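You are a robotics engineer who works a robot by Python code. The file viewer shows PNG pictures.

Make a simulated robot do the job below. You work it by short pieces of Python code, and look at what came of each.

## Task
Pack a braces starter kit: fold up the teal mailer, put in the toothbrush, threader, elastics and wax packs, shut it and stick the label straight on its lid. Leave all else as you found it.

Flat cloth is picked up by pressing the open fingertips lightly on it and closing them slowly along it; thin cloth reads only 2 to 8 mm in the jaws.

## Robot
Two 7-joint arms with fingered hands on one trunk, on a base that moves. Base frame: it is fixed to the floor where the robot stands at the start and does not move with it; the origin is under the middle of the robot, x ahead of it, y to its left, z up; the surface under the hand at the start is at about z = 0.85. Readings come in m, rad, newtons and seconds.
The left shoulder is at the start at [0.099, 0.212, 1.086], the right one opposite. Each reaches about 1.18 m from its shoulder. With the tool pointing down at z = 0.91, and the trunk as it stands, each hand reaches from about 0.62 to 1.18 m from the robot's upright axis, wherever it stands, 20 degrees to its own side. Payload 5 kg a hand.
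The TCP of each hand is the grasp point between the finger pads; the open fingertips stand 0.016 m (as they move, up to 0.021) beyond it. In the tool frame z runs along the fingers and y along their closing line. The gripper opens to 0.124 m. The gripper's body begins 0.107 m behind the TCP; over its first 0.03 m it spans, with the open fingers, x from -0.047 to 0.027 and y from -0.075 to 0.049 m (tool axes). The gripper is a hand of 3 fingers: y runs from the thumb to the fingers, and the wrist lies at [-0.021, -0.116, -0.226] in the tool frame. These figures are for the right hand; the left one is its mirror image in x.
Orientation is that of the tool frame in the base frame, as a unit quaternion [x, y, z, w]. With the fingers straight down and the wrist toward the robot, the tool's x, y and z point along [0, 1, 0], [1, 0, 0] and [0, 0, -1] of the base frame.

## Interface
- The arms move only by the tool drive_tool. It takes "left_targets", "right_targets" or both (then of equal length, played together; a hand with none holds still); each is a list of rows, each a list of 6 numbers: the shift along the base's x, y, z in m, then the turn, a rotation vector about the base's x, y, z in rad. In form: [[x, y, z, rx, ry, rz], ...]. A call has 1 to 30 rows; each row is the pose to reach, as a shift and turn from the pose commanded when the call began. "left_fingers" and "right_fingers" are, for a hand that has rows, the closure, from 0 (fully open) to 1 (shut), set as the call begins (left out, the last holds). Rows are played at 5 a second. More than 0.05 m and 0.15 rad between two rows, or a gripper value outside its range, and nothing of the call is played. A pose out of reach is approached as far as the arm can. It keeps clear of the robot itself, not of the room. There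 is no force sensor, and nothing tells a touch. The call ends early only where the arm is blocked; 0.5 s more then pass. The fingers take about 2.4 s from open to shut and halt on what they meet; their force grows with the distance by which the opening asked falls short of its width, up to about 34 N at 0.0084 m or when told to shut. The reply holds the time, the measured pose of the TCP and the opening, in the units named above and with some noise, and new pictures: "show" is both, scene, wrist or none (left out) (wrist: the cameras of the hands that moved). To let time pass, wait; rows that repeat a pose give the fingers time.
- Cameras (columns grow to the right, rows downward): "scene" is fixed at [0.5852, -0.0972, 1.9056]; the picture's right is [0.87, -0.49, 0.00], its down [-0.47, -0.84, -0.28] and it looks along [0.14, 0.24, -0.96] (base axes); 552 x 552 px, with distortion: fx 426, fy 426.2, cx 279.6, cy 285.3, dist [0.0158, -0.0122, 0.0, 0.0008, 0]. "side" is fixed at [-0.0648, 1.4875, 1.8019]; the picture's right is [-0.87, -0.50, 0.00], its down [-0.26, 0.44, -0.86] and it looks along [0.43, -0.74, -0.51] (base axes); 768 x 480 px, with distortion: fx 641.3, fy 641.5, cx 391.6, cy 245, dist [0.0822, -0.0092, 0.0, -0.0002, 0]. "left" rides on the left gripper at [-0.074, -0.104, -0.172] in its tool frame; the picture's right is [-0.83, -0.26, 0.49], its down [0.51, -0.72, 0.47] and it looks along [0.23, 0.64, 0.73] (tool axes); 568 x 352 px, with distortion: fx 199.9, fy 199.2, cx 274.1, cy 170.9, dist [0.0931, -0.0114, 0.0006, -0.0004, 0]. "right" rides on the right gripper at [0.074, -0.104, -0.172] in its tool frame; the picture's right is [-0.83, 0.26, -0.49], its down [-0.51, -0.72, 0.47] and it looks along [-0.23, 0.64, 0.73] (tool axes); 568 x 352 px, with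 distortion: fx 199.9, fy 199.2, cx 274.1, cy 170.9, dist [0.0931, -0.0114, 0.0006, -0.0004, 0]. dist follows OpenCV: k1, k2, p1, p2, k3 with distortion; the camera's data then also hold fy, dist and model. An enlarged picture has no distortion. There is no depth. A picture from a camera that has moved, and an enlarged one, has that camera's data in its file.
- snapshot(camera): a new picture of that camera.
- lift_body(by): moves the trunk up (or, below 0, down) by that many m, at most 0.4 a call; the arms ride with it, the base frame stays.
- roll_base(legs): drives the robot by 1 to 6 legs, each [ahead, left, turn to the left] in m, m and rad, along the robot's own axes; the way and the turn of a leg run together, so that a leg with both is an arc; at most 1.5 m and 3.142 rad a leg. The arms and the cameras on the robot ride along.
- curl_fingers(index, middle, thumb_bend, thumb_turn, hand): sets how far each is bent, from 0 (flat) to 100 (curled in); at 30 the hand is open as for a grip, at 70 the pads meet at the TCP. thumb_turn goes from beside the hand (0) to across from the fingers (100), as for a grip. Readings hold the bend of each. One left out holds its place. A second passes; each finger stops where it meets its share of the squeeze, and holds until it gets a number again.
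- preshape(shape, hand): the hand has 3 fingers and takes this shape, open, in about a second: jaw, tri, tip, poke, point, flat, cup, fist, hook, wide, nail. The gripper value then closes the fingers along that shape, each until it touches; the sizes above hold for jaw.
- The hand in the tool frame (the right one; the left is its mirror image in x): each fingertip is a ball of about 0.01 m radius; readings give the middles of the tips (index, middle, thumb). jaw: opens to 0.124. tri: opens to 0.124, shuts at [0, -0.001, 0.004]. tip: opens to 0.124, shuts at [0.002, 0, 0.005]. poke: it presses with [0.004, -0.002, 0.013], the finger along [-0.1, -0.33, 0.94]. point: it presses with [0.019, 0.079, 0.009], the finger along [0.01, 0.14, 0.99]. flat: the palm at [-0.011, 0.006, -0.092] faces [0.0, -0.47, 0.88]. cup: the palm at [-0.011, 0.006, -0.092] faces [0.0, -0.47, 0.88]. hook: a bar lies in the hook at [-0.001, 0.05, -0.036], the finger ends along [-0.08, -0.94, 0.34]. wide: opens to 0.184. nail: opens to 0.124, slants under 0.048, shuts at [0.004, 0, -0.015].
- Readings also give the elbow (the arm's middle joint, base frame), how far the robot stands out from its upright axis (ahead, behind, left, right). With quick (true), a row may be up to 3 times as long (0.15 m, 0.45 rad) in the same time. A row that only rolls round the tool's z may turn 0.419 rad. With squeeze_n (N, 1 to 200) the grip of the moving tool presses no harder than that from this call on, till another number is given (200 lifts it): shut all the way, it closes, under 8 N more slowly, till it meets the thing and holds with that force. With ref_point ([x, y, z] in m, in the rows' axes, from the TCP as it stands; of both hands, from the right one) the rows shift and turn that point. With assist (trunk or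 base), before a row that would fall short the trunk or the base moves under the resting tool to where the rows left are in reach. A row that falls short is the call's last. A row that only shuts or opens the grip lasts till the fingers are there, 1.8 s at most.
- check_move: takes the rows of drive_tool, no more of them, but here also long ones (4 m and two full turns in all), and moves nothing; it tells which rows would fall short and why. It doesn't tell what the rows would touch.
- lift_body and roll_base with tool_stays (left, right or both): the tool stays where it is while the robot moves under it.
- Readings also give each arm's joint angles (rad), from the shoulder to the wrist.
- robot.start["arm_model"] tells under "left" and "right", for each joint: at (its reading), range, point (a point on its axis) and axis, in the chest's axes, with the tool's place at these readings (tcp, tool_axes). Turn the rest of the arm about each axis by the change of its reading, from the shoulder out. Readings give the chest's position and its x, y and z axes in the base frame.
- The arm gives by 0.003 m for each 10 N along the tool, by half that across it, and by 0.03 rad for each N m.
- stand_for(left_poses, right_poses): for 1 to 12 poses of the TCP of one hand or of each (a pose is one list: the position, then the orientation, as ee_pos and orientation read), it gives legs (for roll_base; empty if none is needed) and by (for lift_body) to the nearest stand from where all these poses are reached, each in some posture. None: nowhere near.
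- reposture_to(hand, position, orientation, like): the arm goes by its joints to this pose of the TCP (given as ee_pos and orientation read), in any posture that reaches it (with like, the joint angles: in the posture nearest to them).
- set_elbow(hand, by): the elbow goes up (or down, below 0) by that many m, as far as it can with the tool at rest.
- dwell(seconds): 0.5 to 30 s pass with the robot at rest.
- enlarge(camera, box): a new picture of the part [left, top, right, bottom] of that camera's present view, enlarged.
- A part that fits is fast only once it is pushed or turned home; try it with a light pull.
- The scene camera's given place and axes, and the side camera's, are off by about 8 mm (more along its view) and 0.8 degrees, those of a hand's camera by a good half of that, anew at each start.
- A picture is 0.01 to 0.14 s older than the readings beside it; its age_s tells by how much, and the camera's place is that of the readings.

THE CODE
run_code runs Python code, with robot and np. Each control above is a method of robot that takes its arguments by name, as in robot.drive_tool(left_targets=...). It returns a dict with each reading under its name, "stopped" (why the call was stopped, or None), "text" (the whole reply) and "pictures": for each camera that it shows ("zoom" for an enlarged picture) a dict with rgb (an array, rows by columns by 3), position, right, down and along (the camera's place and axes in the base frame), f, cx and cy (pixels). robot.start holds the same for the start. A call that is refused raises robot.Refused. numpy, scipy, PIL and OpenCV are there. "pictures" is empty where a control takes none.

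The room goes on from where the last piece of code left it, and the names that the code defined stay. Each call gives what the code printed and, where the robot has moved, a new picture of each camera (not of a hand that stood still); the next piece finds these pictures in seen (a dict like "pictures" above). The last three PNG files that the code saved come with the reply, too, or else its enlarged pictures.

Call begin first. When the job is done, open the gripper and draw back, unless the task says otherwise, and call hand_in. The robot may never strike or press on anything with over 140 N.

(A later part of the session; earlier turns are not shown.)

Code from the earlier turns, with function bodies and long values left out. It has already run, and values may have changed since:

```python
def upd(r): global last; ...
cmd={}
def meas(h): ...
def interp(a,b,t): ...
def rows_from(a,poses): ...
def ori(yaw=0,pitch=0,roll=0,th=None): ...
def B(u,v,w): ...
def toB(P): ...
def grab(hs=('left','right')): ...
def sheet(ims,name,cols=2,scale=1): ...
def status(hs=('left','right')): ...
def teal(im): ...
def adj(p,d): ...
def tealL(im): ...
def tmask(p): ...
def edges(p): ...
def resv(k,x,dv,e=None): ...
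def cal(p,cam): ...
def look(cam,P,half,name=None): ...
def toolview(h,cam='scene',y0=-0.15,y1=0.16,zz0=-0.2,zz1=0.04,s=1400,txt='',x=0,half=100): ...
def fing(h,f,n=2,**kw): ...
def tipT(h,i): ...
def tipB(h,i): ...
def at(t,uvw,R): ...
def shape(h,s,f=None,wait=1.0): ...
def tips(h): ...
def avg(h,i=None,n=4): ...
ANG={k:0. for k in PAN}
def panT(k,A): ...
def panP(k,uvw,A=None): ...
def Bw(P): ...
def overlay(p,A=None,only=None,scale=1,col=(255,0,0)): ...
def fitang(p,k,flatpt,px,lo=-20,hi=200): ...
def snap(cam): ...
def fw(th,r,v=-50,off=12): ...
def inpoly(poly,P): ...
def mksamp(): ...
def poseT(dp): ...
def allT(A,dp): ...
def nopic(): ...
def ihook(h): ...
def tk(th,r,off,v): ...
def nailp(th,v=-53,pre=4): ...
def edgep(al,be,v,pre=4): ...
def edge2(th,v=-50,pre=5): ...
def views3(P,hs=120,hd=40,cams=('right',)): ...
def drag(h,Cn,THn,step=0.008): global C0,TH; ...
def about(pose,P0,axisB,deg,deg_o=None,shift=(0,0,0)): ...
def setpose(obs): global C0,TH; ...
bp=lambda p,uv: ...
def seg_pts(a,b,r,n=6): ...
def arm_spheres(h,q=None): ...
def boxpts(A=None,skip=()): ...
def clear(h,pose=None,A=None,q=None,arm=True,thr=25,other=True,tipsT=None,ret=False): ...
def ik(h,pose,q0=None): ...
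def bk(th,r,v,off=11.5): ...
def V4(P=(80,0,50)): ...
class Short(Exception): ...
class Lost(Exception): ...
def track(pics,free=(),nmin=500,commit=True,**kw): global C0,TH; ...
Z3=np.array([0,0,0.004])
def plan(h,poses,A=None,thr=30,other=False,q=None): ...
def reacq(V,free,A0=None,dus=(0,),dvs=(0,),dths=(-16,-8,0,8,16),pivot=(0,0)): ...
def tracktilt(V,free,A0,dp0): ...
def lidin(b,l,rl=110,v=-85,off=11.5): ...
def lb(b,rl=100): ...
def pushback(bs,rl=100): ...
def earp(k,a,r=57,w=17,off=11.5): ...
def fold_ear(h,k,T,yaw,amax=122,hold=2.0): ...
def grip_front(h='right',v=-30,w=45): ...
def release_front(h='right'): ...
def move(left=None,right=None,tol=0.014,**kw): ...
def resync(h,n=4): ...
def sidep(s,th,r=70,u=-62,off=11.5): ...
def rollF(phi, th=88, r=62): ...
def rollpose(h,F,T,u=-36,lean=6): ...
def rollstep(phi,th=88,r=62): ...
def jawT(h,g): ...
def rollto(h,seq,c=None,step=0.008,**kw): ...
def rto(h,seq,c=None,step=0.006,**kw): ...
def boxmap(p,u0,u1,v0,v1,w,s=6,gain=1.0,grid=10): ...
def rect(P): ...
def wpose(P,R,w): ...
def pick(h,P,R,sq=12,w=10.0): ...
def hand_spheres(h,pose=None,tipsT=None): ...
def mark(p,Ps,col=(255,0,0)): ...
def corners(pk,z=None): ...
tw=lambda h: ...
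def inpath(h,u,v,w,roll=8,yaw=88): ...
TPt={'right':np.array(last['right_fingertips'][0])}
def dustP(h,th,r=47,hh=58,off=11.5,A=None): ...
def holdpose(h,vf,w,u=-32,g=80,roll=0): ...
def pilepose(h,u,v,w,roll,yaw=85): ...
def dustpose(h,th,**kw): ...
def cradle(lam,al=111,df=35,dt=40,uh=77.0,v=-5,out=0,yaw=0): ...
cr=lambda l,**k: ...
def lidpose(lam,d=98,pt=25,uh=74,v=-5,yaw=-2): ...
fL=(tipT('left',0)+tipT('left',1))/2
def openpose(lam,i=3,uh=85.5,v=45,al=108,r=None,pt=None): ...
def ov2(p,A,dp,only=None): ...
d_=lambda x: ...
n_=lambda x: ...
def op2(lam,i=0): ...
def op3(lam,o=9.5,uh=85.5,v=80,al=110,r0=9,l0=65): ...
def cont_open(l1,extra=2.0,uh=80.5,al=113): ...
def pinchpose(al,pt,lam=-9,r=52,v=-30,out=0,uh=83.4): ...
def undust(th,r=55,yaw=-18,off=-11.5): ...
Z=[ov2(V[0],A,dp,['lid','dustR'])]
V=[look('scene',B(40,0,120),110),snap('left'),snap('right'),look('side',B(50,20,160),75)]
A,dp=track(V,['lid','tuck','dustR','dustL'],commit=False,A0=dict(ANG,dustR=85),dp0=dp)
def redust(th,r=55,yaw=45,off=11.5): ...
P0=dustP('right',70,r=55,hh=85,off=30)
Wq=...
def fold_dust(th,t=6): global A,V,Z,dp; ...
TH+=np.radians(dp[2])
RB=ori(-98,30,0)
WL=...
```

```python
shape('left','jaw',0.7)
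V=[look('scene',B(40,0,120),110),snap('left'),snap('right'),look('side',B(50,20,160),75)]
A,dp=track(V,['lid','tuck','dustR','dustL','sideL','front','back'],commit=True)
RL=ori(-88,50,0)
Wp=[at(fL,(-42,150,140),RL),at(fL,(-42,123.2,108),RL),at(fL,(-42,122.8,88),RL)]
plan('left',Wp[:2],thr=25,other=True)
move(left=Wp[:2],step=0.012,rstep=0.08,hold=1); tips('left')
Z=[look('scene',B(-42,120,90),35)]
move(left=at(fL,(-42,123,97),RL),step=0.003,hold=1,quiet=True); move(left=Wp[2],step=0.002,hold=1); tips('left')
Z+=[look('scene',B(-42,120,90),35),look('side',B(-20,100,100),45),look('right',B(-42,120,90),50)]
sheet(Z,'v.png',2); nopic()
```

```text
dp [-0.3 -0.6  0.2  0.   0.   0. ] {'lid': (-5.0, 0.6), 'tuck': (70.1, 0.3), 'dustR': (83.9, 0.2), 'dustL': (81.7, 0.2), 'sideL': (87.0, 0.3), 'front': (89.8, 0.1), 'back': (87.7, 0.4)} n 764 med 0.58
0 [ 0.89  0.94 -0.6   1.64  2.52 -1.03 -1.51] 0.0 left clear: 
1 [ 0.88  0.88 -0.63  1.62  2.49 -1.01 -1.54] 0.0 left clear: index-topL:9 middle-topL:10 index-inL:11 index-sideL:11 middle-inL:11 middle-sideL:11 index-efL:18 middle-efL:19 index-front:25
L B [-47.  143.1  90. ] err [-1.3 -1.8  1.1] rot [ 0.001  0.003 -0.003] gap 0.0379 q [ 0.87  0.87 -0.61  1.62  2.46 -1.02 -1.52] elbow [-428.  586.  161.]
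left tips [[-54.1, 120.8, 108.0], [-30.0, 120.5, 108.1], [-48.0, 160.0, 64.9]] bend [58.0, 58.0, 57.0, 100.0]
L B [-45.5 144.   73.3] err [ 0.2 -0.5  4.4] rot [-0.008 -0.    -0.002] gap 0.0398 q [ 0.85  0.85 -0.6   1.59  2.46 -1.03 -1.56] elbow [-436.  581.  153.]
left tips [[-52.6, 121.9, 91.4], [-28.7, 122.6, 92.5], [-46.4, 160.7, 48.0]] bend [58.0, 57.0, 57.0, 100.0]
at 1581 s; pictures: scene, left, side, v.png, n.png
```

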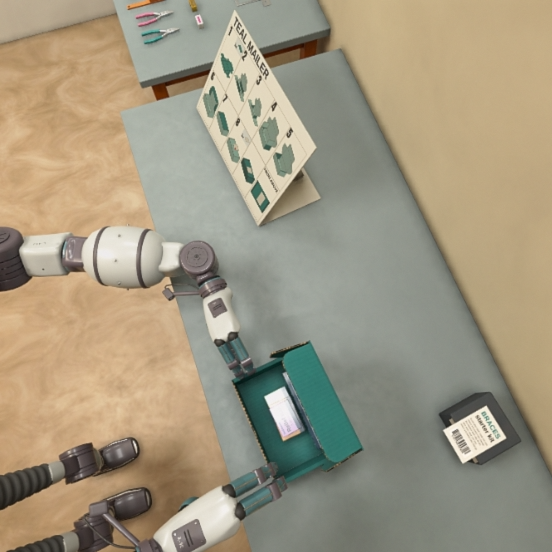

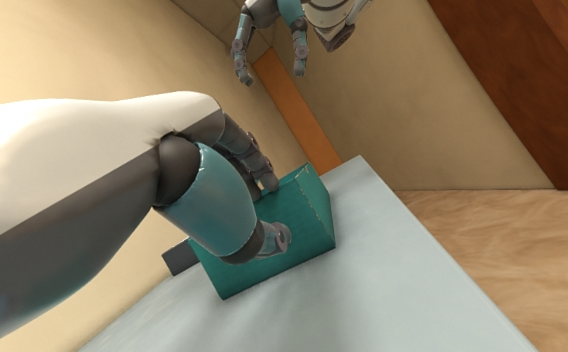

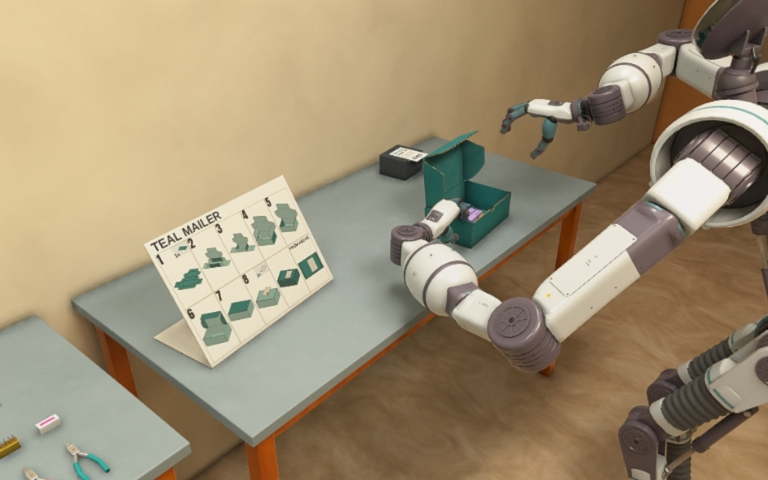

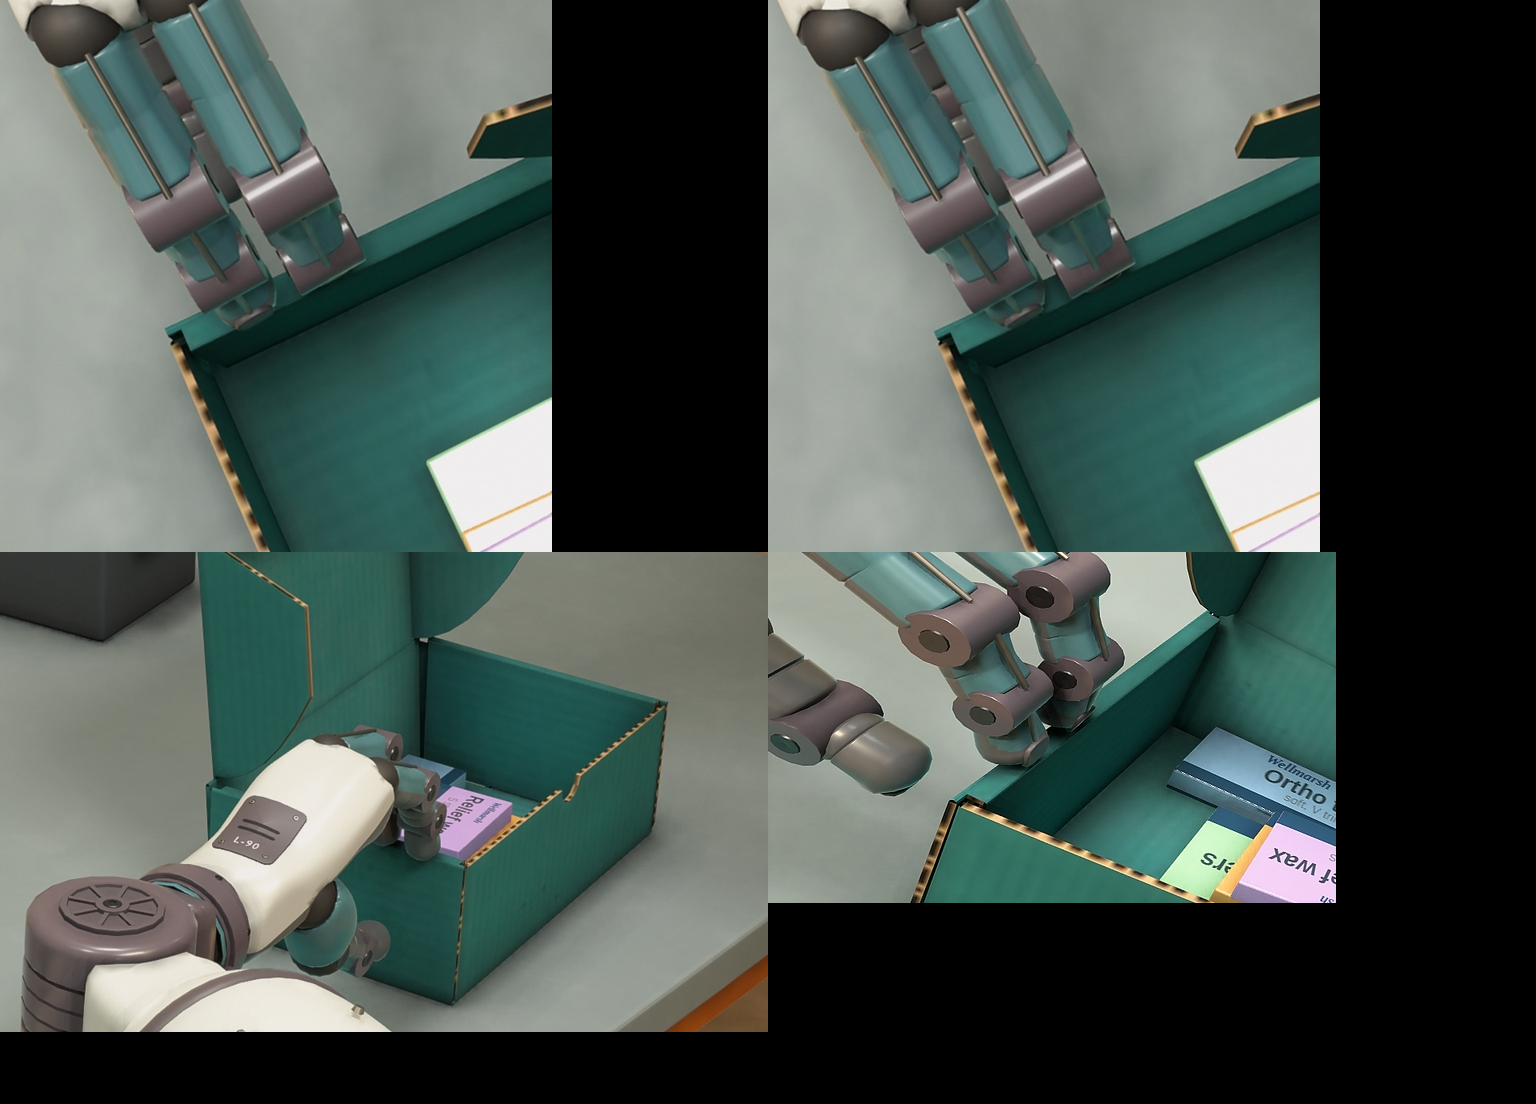

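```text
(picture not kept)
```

```python
move(left=[at(fL,(-42,123,98),RL),at(fL,(-42,125.8,98),RL)],step=0.003,hold=1,quiet=True)
move(left=at(fL,(-42,125.5,87),RL),step=0.002,hold=1); tips('left')
fing('right',0.0,6); tips('right')
fR0=(tipT('right',0)+tipT('right',1))/2; print(fR0)
def s1(lam,off=11.5,uh=81,pt=-22,v=60,d=112):
    F=np.array([uh,84.5])+d*d_(lam)+off*n_(lam); return at(fR0,(F[0],v,F[1]),ori(3,pt,0))
P=s1(-7,off=24); Wr=[at(fR0,(60,20,330),ori(3,5,0)),(P[0]+[0,0,0.10],P[1]),P,s1(-6),s1(10,uh=78),s1(25,uh=76)]
plan('right',Wr,A=[ANG]*4+[dict(ANG,lid=10,back=90),dict(ANG,lid=22,back=93)],thr=30,other=True)
print(robot.check_move(right_targets=rows_from(cmd['right'],Wr))['text'][:300])
```

```text
L B [-47.4 148.5  73.3] err [-1.7  1.2  5.4] rot [-0.008 -0.004  0.   ] gap 0.0398 q [ 0.85  0.86 -0.6   1.58  2.47 -1.04 -1.57] elbow [-435.  582.  151.]
left tips [[-54.6, 126.3, 91.4], [-31.6, 125.1, 93.6], [-48.3, 165.1, 48.0]] bend [58.0, 56.0, 57.0, 100.0]
right tips [[-47.4, -60.0, 306.1], [-46.9, -85.1, 304.4], [-171.7, -69.2, 236.5]] bend [30.0, 30.0, 33.0, 97.0]
[-0.0036  0.0707  0.0045]
0 [ 2.09  0.54 -1.49  1.96  1.03 -1.45  1.28] 0.0 right clear: 
1 [ 2.05  0.26 -1.4   1.36  1.4  -1.62  0.93] 0.0 right clear: 
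2 [ 1.95  0.28 -1.46  1.41  1.32 -1.52  0.96] 0.0 right clear: index-lid:11 index-tuck:11 middle-lid:11 middle-tuck:12 thumb-tuck:12
3 [ 1.95  0.3  -1.46  1.46  1.32 -1.53  0.99] 0.0 right clear: index-lid:-3 middle-lid:-3 index-tuck:-1 middle-tuck:-1 thumb-tuck:23 index-dustL:27
4 [ 1.95  0.34 -1.46  1.57  1.33 -1.55  1.06] 0.0 right clear: index-lid:1 middle-lid:1 index-tuck:11 middle-tuck:12 thumb-tuck:23 index-dustL:28
5 [ 1.94  0.37 -1.46  1.67  1.32 -1.56  1.12] 0.0 right clear: index-lid:3 middle-lid:3 index-tuck:19 middle-tuck:19 index-dustL:29
every row is in reach
right fingertips at the last pose, as now bent (base frame): [[0.645, -0.049, 1.041], [0.644, -0.074, 1.04], [0.513, -0.055, 1.097]]
at 1591 s; pictures: scene, right, side
```

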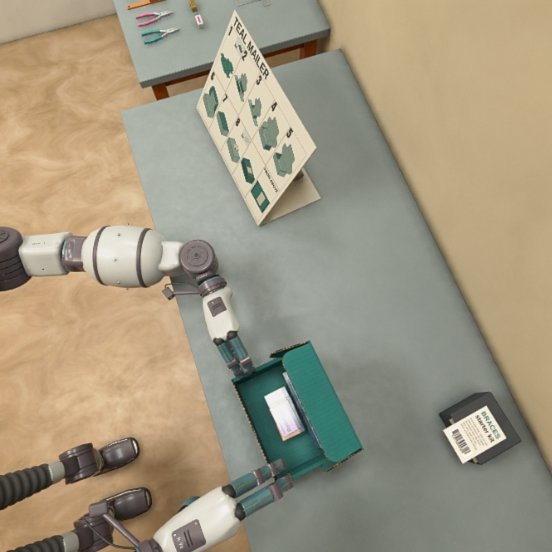

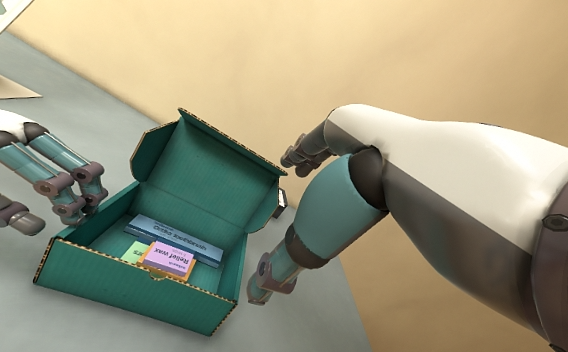

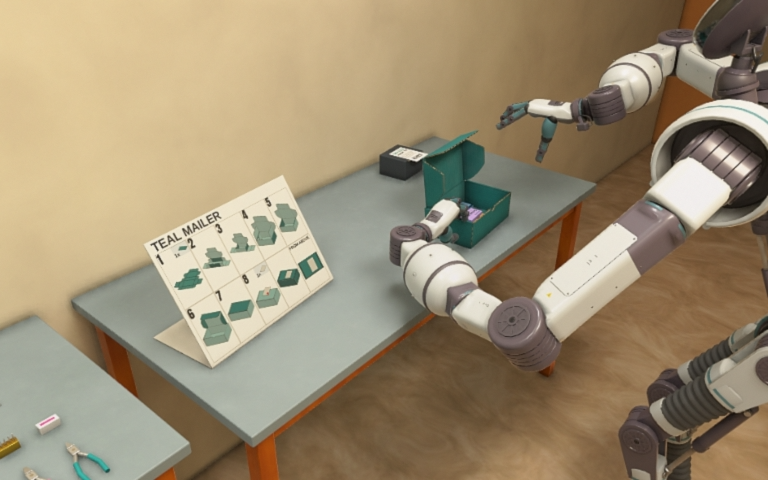

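```python
P=s1(-7,off=22,pt=-20)
move(right=[Wr[0],(P[0]+[0,0,0.10],P[1])],step=0.02,rstep=0.08,quiet=True)
move(right=P,step=0.01,hold=1); tips('right')
Z=[look('side',B(50,20,190),75)]
move(right=[s1(l,uh=np.interp(l,[-6,25],[81,76]),pt=-20) for l in (-6,0,6,12,18,24,30)],step=0.005,hold=1); tips('right'); status(['left'])
V=[look('scene',B(20,0,120),110),snap('left'),snap('right'),look('side',B(20,20,150),70)]
A,dp=track(V,['lid','back','tuck','dustR','dustL'],commit=False,A0=dict(ANG,lid=28,back=92,dustL=88,dustR=87))
sheet(Z+[ov2(v,A,dp,['lid','tuck','front','back','dustR','dustL']) for v in (V[3],V[0],V[2])],'v.png',2); nopic()
```

```text
R B [ 52.3  60.3 219.8] err [ 0.8  0.  -1.6] rot [0.001 0.002 0.005] gap 0.1186 q [ 2.03  0.3  -1.58  1.45  1.38 -1.42  1.  ] elbow [-231. -326.  462.]
right tips [[117.1, 72.9, 192.0], [117.4, 47.8, 190.5], [-15.3, 56.1, 242.8]] bend [30.0, 30.0, 33.0, 97.0]
R B [-29.2  59.5 220. ] err [ 5.8 -0.8  4.4] rot [-0.001 -0.028 -0.01 ] gap 0.1178 q [ 2.03  0.4  -1.58  1.73  1.33 -1.46  1.2 ] elbow [-247. -366.  463.]
right tips [[36.6, 70.0, 193.3], [36.0, 47.2, 193.5], [-97.6, 56.3, 241.0]] bend [29.0, 31.0, 33.0, 97.0]
L B [-48.3 145.3  75.3] err [-2.6 -1.9  7.4] rot [-0.015 -0.01  -0.008] gap 0.038 q [ 0.85  0.86 -0.6   1.59  2.47 -1.04 -1.57] elbow [-435.  578.  152.]
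dp [-3.3  3.5 -0.9  0.   0.   0. ] {'lid': (33.0, 0.9), 'back': (87.5, 0.5), 'tuck': (58.4, 0.9), 'dustR': (79.3, 0.6), 'dustL': (92.0, 0.4)} n 284 med 0.71
at 1604 s; pictures: scene, right, side, v.png, n.png
```

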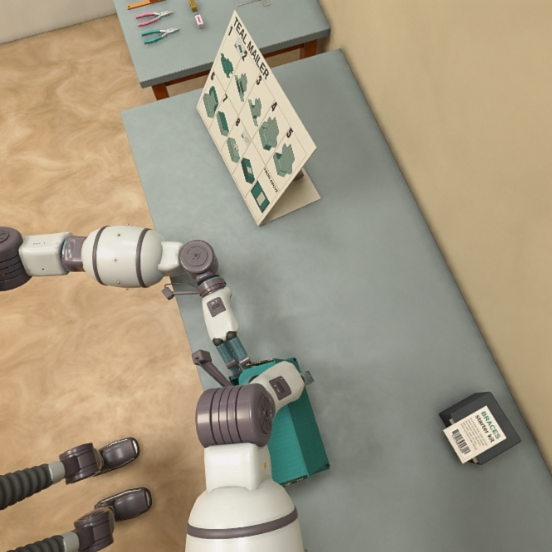

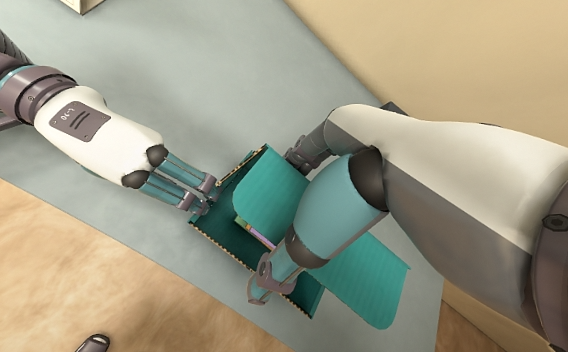

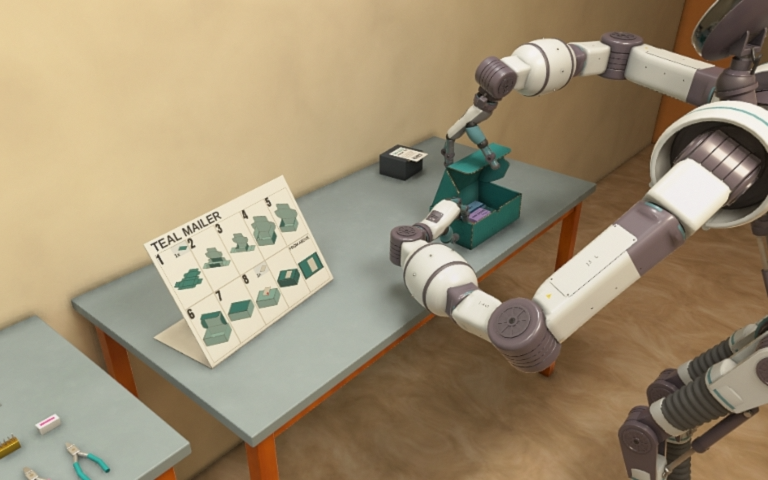

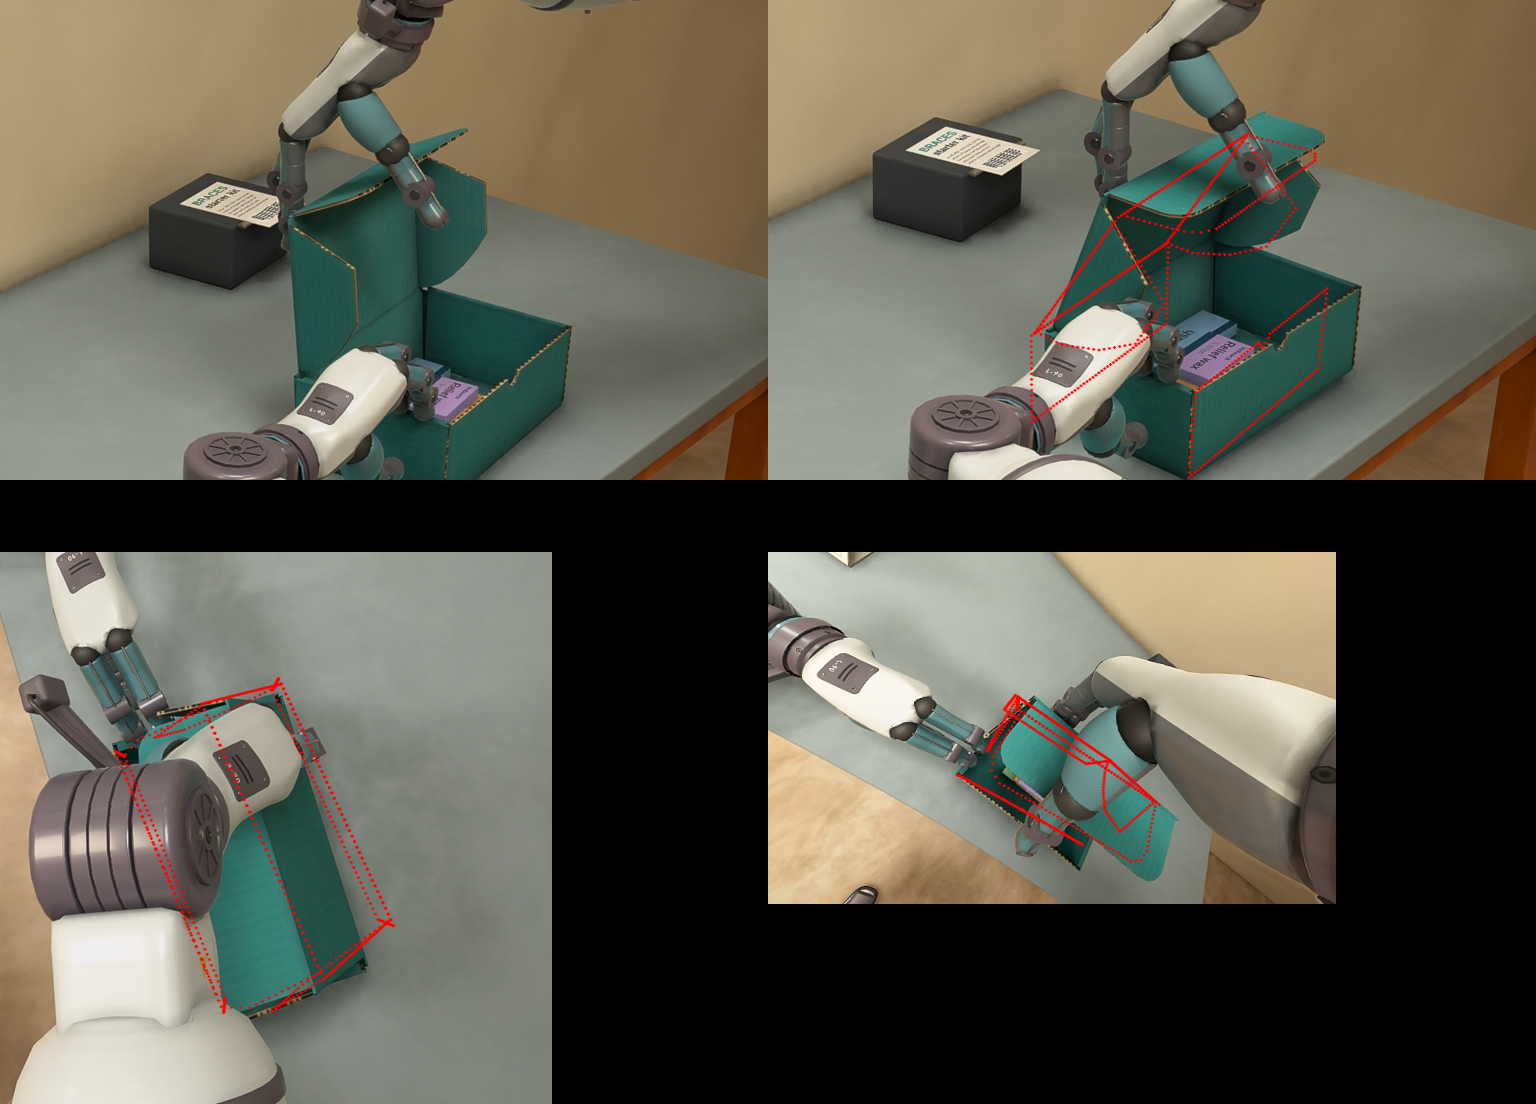

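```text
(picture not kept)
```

```python
A,dp=track(V,['lid','back','tuck','dustR','dustL','sideL'],commit=False,A0=dict(ANG,lid=17,back=93,dustL=84,dustR=85),dp0=[-20,-6,-8.5,0,0,0])
C1=B(dp[0],dp[1],0)
Z=[look('side',B(20,110,110),35),look('scene',B(20,110,110),40),look('right',B(20,110,110),45),ov2(V[3],A,dp,['lid','tuck','front','back','dustR','dustL','sideL'])]
sheet(Z,'v.png',2)
sheet([look('side',B(10,-115,100),30),look('scene',B(10,-120,100),35),ov2(V[0],A,dp,['lid','tuck','front','back','dustR','dustL']),look('left',B(30,115,100),60)],'w.png',2)
```

```text
dp [-18.9  -8.7  -8.4   0.    0.    0. ] {'lid': (-2.6, 1.2), 'back': (105.6, 0.8), 'tuck': (75.2, 0.4), 'dustR': (105.8, 0.8), 'dustL': (83.2, 0.8), 'sideL': (85.8, 0.4)} n 444 med 0.76
at 1605 s; pictures: v.png, w.png
```

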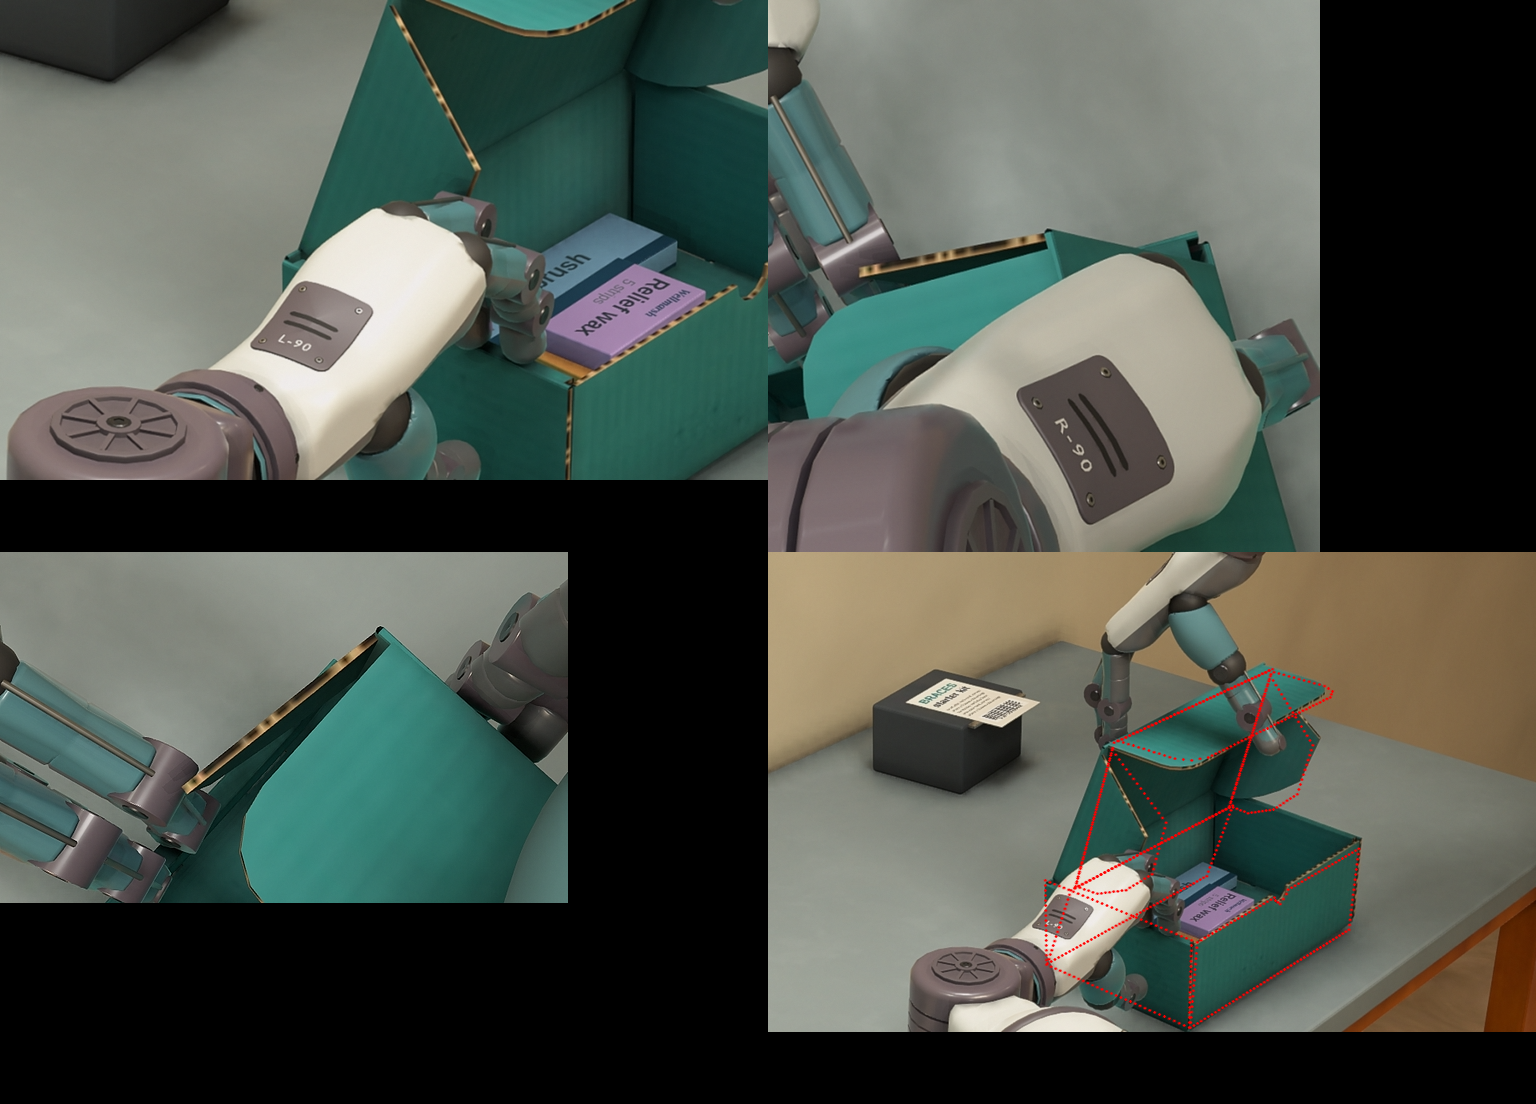

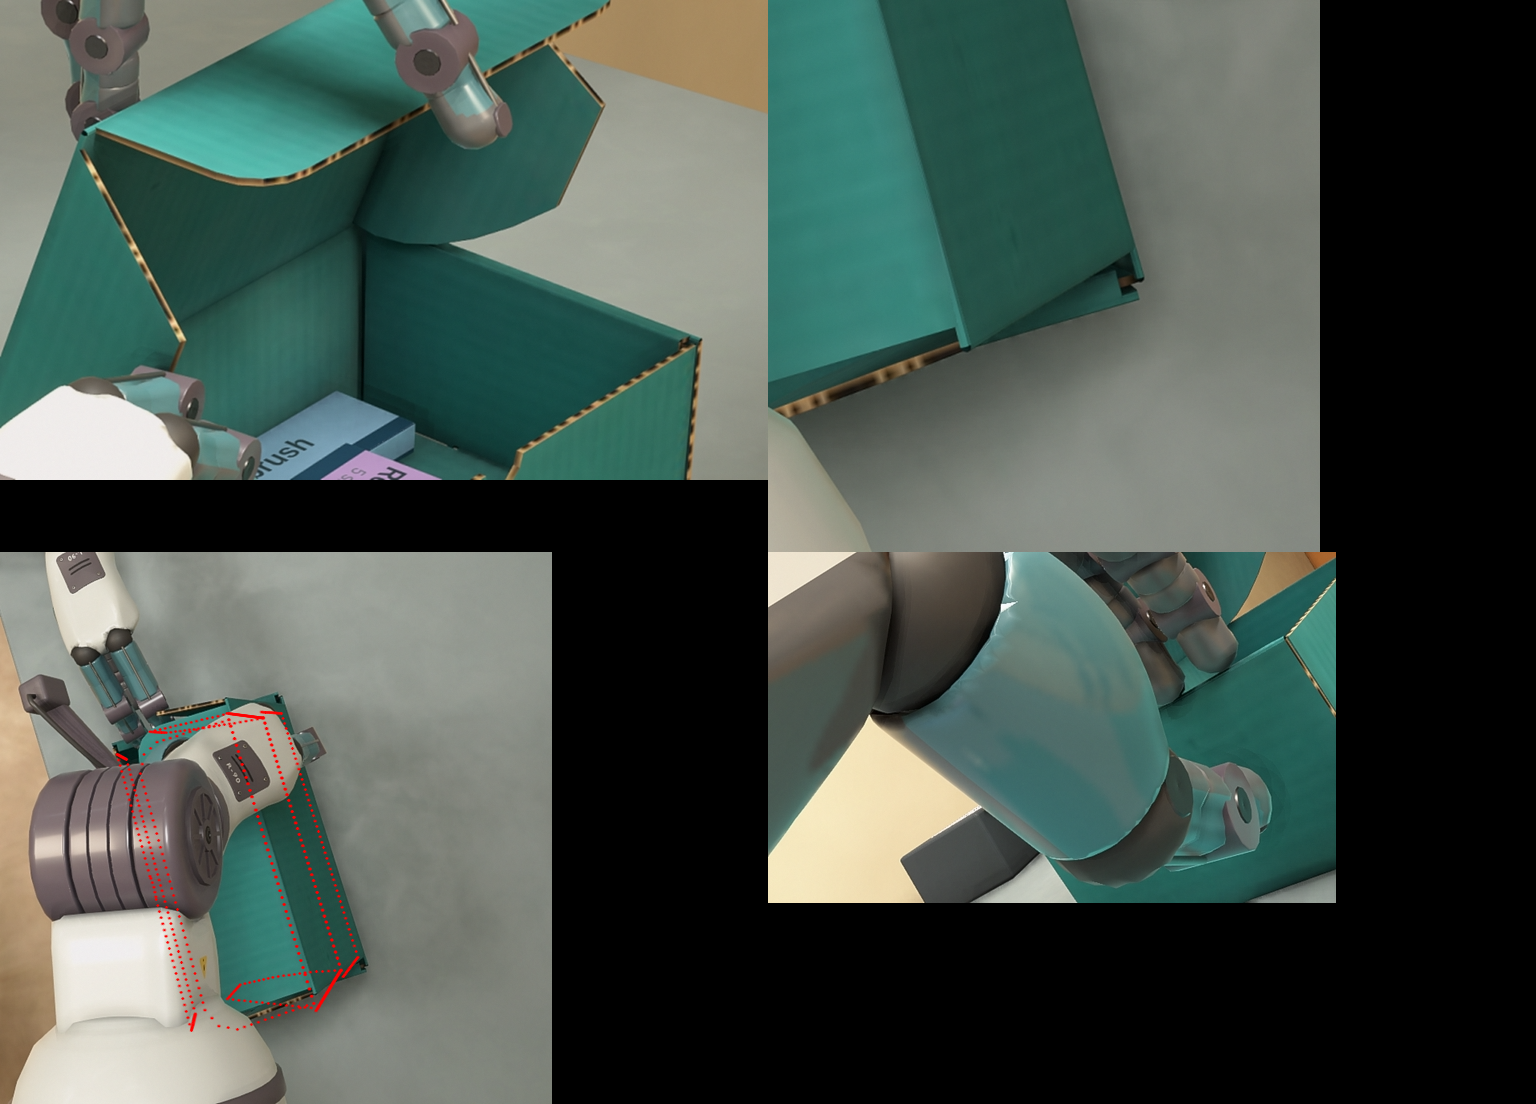

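```python
move(right=[s1(l,uh=76,pt=-20) for l in (26,22,18)],step=0.004,hold=1); tips('right'); status(['left'])
Z=[look('side',B(20,60,120),55)]
move(left=[at(fL,(-44,128,100),RL),at(fL,(-50,170,115),RL)],step=0.004,hold=1,quiet=True)
V=[look('scene',B(10,0,120),110),snap('left'),snap('right'),look('side',B(10,20,130),65)]
for l0 in (6,12,18):
    A,dp=track(V,['lid','back','tuck','dustR','dustL','sideL'],commit=False,A0=dict(ANG,lid=l0,back=92,dustL=83,dustR=84),dp0=[-17,-6,-8.4,0,0,0])
sheet(Z+[V[3],V[0],V[1]],'v.png',2); nopic()
```

```text
R B [-12.2  60.5 222.9] err [ 0.5  0.3 -0.1] rot [-0.001 -0.002  0.001] gap 0.1178 q [ 2.02  0.37 -1.58  1.65  1.36 -1.45  1.14] elbow [-244. -356.  467.]
right tips [[53.6, 71.5, 195.3], [53.7, 49.1, 193.8], [-80.0, 56.6, 245.6]] bend [30.0, 30.0, 33.0, 97.0]
L B [-47.3 146.2  74.7] err [-1.6 -1.1  6.8] rot [-0.012 -0.007 -0.007] gap 0.038 q [ 0.85  0.85 -0.6   1.58  2.47 -1.04 -1.57] elbow [-434.  582.  155.]
dp [-27.3  -4.9 -10.1   0.    0.    0. ] {'lid': (7.1, 0.6), 'back': (92.5, 0.4), 'tuck': (69.4, 0.3), 'dustR': (87.8, 0.5), 'dustL': (78.3, 0.3), 'sideL': (88.6, 0.5)} n 694 med 0.39
dp [-27.3  -4.9 -10.1   0.    0.    0. ] {'lid': (7.5, 0.6), 'back': (92.3, 0.4), 'tuck': (69.2, 0.3), 'dustR': (88.0, 0.5), 'dustL': (78.5, 0.3), 'sideL': (88.6, 0.5)} n 699 med 0.4
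dp [-27.3  -4.9 -10.1   0.    0.    0. ] {'lid': (7.6, 0.6), 'back': (92.2, 0.4), 'tuck': (69.2, 0.3), 'dustR': (88.2, 0.5), 'dustL': (78.5, 0.3), 'sideL': (88.6, 0.5)} n 700 med 0.39
at 1611 s; pictures: scene, right, left, side, v.png, n.png
```

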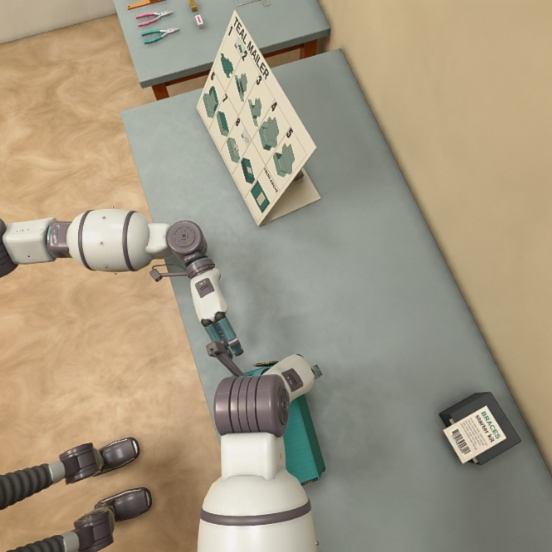

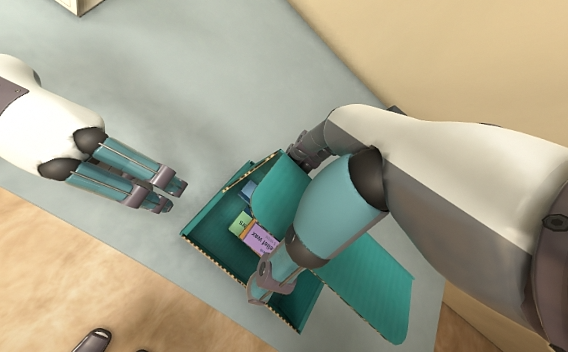

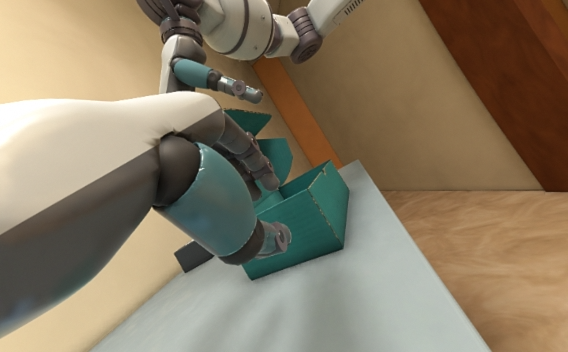

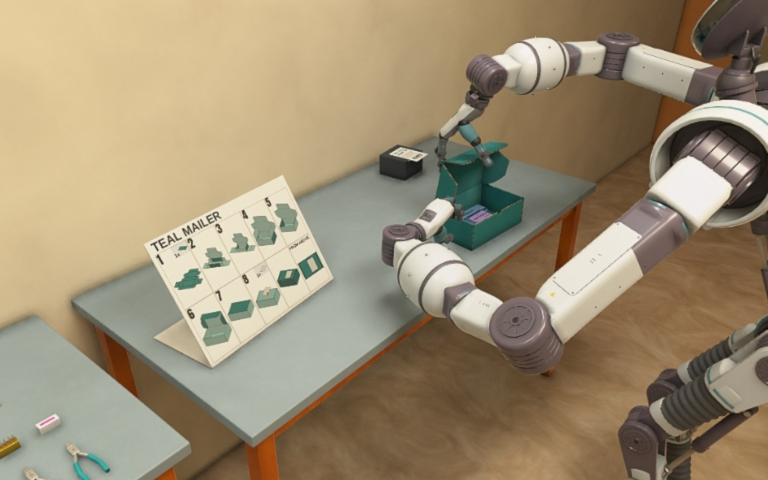

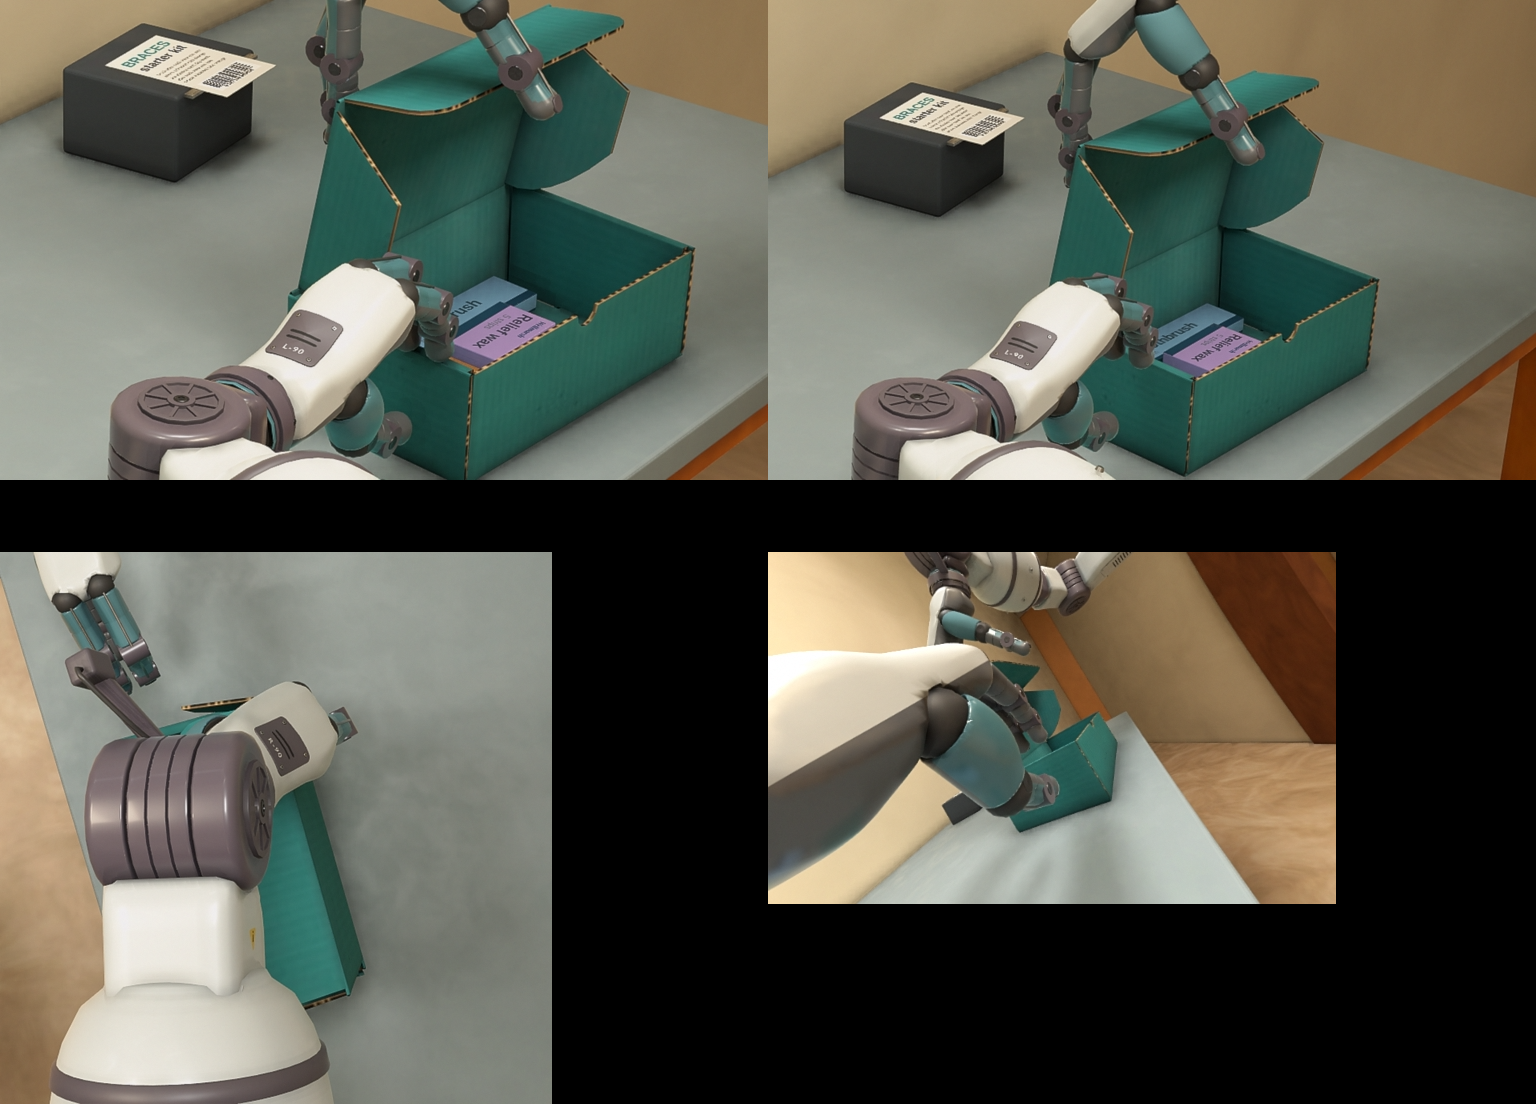

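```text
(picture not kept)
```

```python
C0=B(dp[0],dp[1],0); TH+=np.radians(dp[2]); ANG.update(A); print(C0,np.degrees(TH)); tips('right')
def TT(g): return [np.array([0.009,g/2000,0.004]),np.array([-0.016,g/2000,0.005]),np.array([0,-g/2000,0.003])]
CR=lambda lam,al,uh,**k:cradle(lam,al,df=35,dt=48,uh=uh,v=k.pop('v',45),**k)
for lam,al in((10,69),(10,80),(10,88),(25,88),(40,90)):
    ps,g,pt,F,T=CR(lam,al,75); print(lam,al,round(g,1),round(pt,1),np.round(F),np.round(T),end=' ')
    q,e,er=ik('right',ps,None); print(np.round(q,2),round(e,1),end=' ')
    clear('right',ps,dict(ANG,lid=lam-2.3,tuck=al),q=q,thr=15,other=True,tipsT=TT(g))
ps=CR(10,72,75)[0]; clear('right',ps,ANG,arm=False,thr=30)
print(robot.check_move(right_targets=rows_from(cmd['right'],[ps]))['text'][:300])
print([np.round(dustP('left',th,r=55,hh=85),1) for th in (78,90,102)])
```

```text
[ 0.5721 -0.1216  0.851 ] -14.484969036760784
right tips [[65.5, 91.7, 194.6], [71.3, 68.2, 193.1], [-61.5, 52.3, 245.3]] bend [31.0, 30.0, 33.0, 97.0]
10 69 81.8 -40.3 [ 67. 197.] [  4. 250.] [ 1.99  0.29 -1.52  1.3   1.63 -1.66  1.08] 0.0 right clear: thumb-tuck:-2 middle-lid:0 index-lid:1
10 80 78.8 -33.9 [ 67. 197.] [  1. 241.] [ 2.    0.33 -1.54  1.4   1.55 -1.59  1.15] 0.0 right clear: thumb-tuck:-2 middle-lid:0 index-lid:1
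10 88 76.2 -29.2 [ 67. 197.] [  0. 234.] [ 2.01  0.35 -1.56  1.47  1.49 -1.55  1.2 ] 0.0 right clear: thumb-tuck:-2 middle-lid:0 index-lid:1
25 88 76.2 -14.2 [ 38. 191.] [-36. 210.] [ 2.02  0.42 -1.61  1.77  1.22 -1.49  1.44] 0.0 right clear: thumb-tuck:-2 middle-lid:0 index-lid:1
40 90 75.5 2.0 [ 12. 178.] [-64. 175.] [ 1.97  0.44 -1.65  2.    0.86 -1.55  1.66] 0.0 right clear: thumb-tuck:-2 middle-lid:0 index-lid:1
right clear: thumb-tuck:11 index-lid:20 middle-lid:20
every row is in reach
right fingertips at the last pose, as now bent (base frame): [[0.674, -0.092, 1.028], [0.668, -0.115, 1.027], [0.565, -0.073, 1.119]]
[array([ 10. , 133. , 159.5]), array([  6.4, 121.8, 158.8]), array([  5.3, 110.1, 158.6])]
at 1613 s; pictures: scene, side
```

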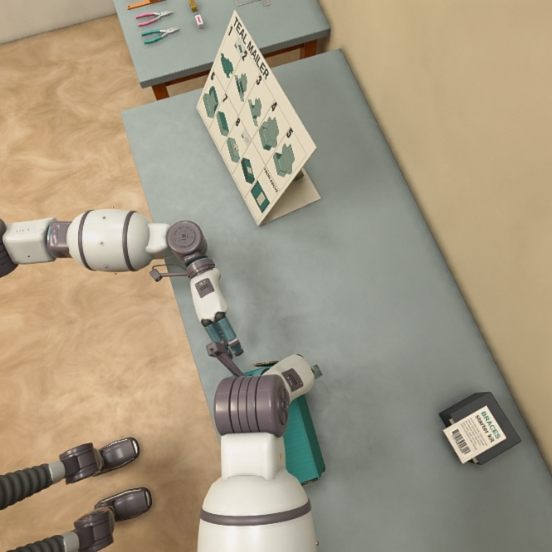

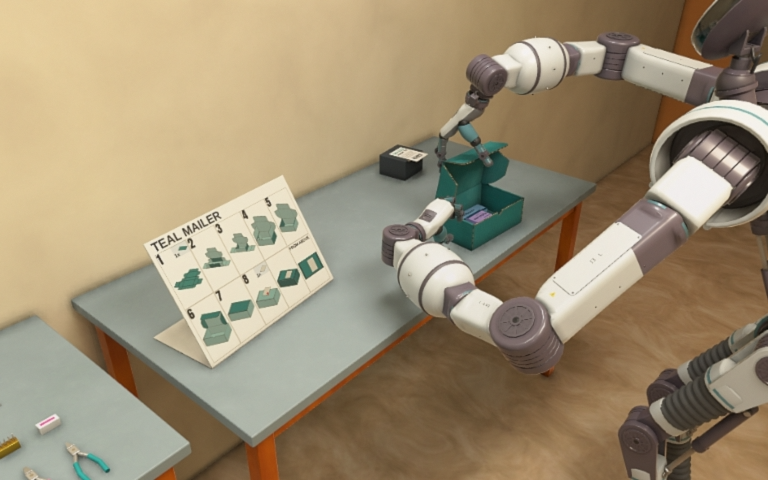

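```python
from scipy.optimize import brentq
GAP=74.0
def CG(lam,al,uh,v=45,dt=48,out=0,g=None):
    g=GAP if g is None else g
    df=brentq(lambda d:cradle(lam,al,df=d,dt=dt,uh=uh)[1]-g,5,90)
    return cradle(lam,al,df=df,dt=dt,uh=uh,v=v,out=out)
p,R=cmd['right']; via=(p+(B(1000,0,0)-C0)*0.006+[0,0,0.012],R)
tgt=CG(10,69,75,out=4)[0]; via2=CG(10,69,75,out=12)[0]
for a,b in((cmd['right'],via),(via,via2),(via2,tgt)):
    for s in (0.33,0.66,1): clear('right',interp(a,b,s),ANG,arm=False,thr=15,other=False)
move(right=[via,via2,tgt],step=0.006,rstep=0.04,hold=1,quiet=True)
for c in (0.25,0.42,0.52,0.565): fing('right',c,4)
tips('right'); print(np.linalg.norm((tipT('right',0)+tipT('right',1))[1:]/2-tipT('right',2)[1:])*1000)
V=[look('scene',B(10,0,120),110),snap('left'),snap('right'),look('side',B(10,20,150),65)]
A,dp=track(V,['lid','back','tuck','dustR','dustL'],commit=False)
sheet([ov2(v,A,dp,['lid','tuck','front','back','dustR','dustL']) for v in V],'v.png',2); nopic()
```

```text
right clear: index-lid:0 middle-lid:5 index-tuck:9 index-dustL:11 middle-tuck:14
right clear: index-lid:3 middle-lid:8 index-tuck:9 index-dustL:13 middle-tuck:15
right clear: index-lid:5 index-tuck:10 middle-lid:11 index-dustL:14
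right clear: 
right clear: 
right clear: 
right clear: 
right clear: 
right clear: 
right tips [[66.0, 52.9, 210.4], [67.6, 30.2, 209.3], [6.5, 45.3, 254.2]] bend [53.0, 52.0, 52.0, 100.0]
74.87045478691844
dp [-2.8  0.9  1.1  0.   0.   0. ] {'lid': (7.0, 0.6), 'back': (90.9, 0.4), 'tuck': (71.1, 0.3), 'dustR': (87.1, 0.6), 'dustL': (79.3, 0.4)} n 735 med 0.49
at 1626 s; pictures: scene, right, side, v.png, n.png
```

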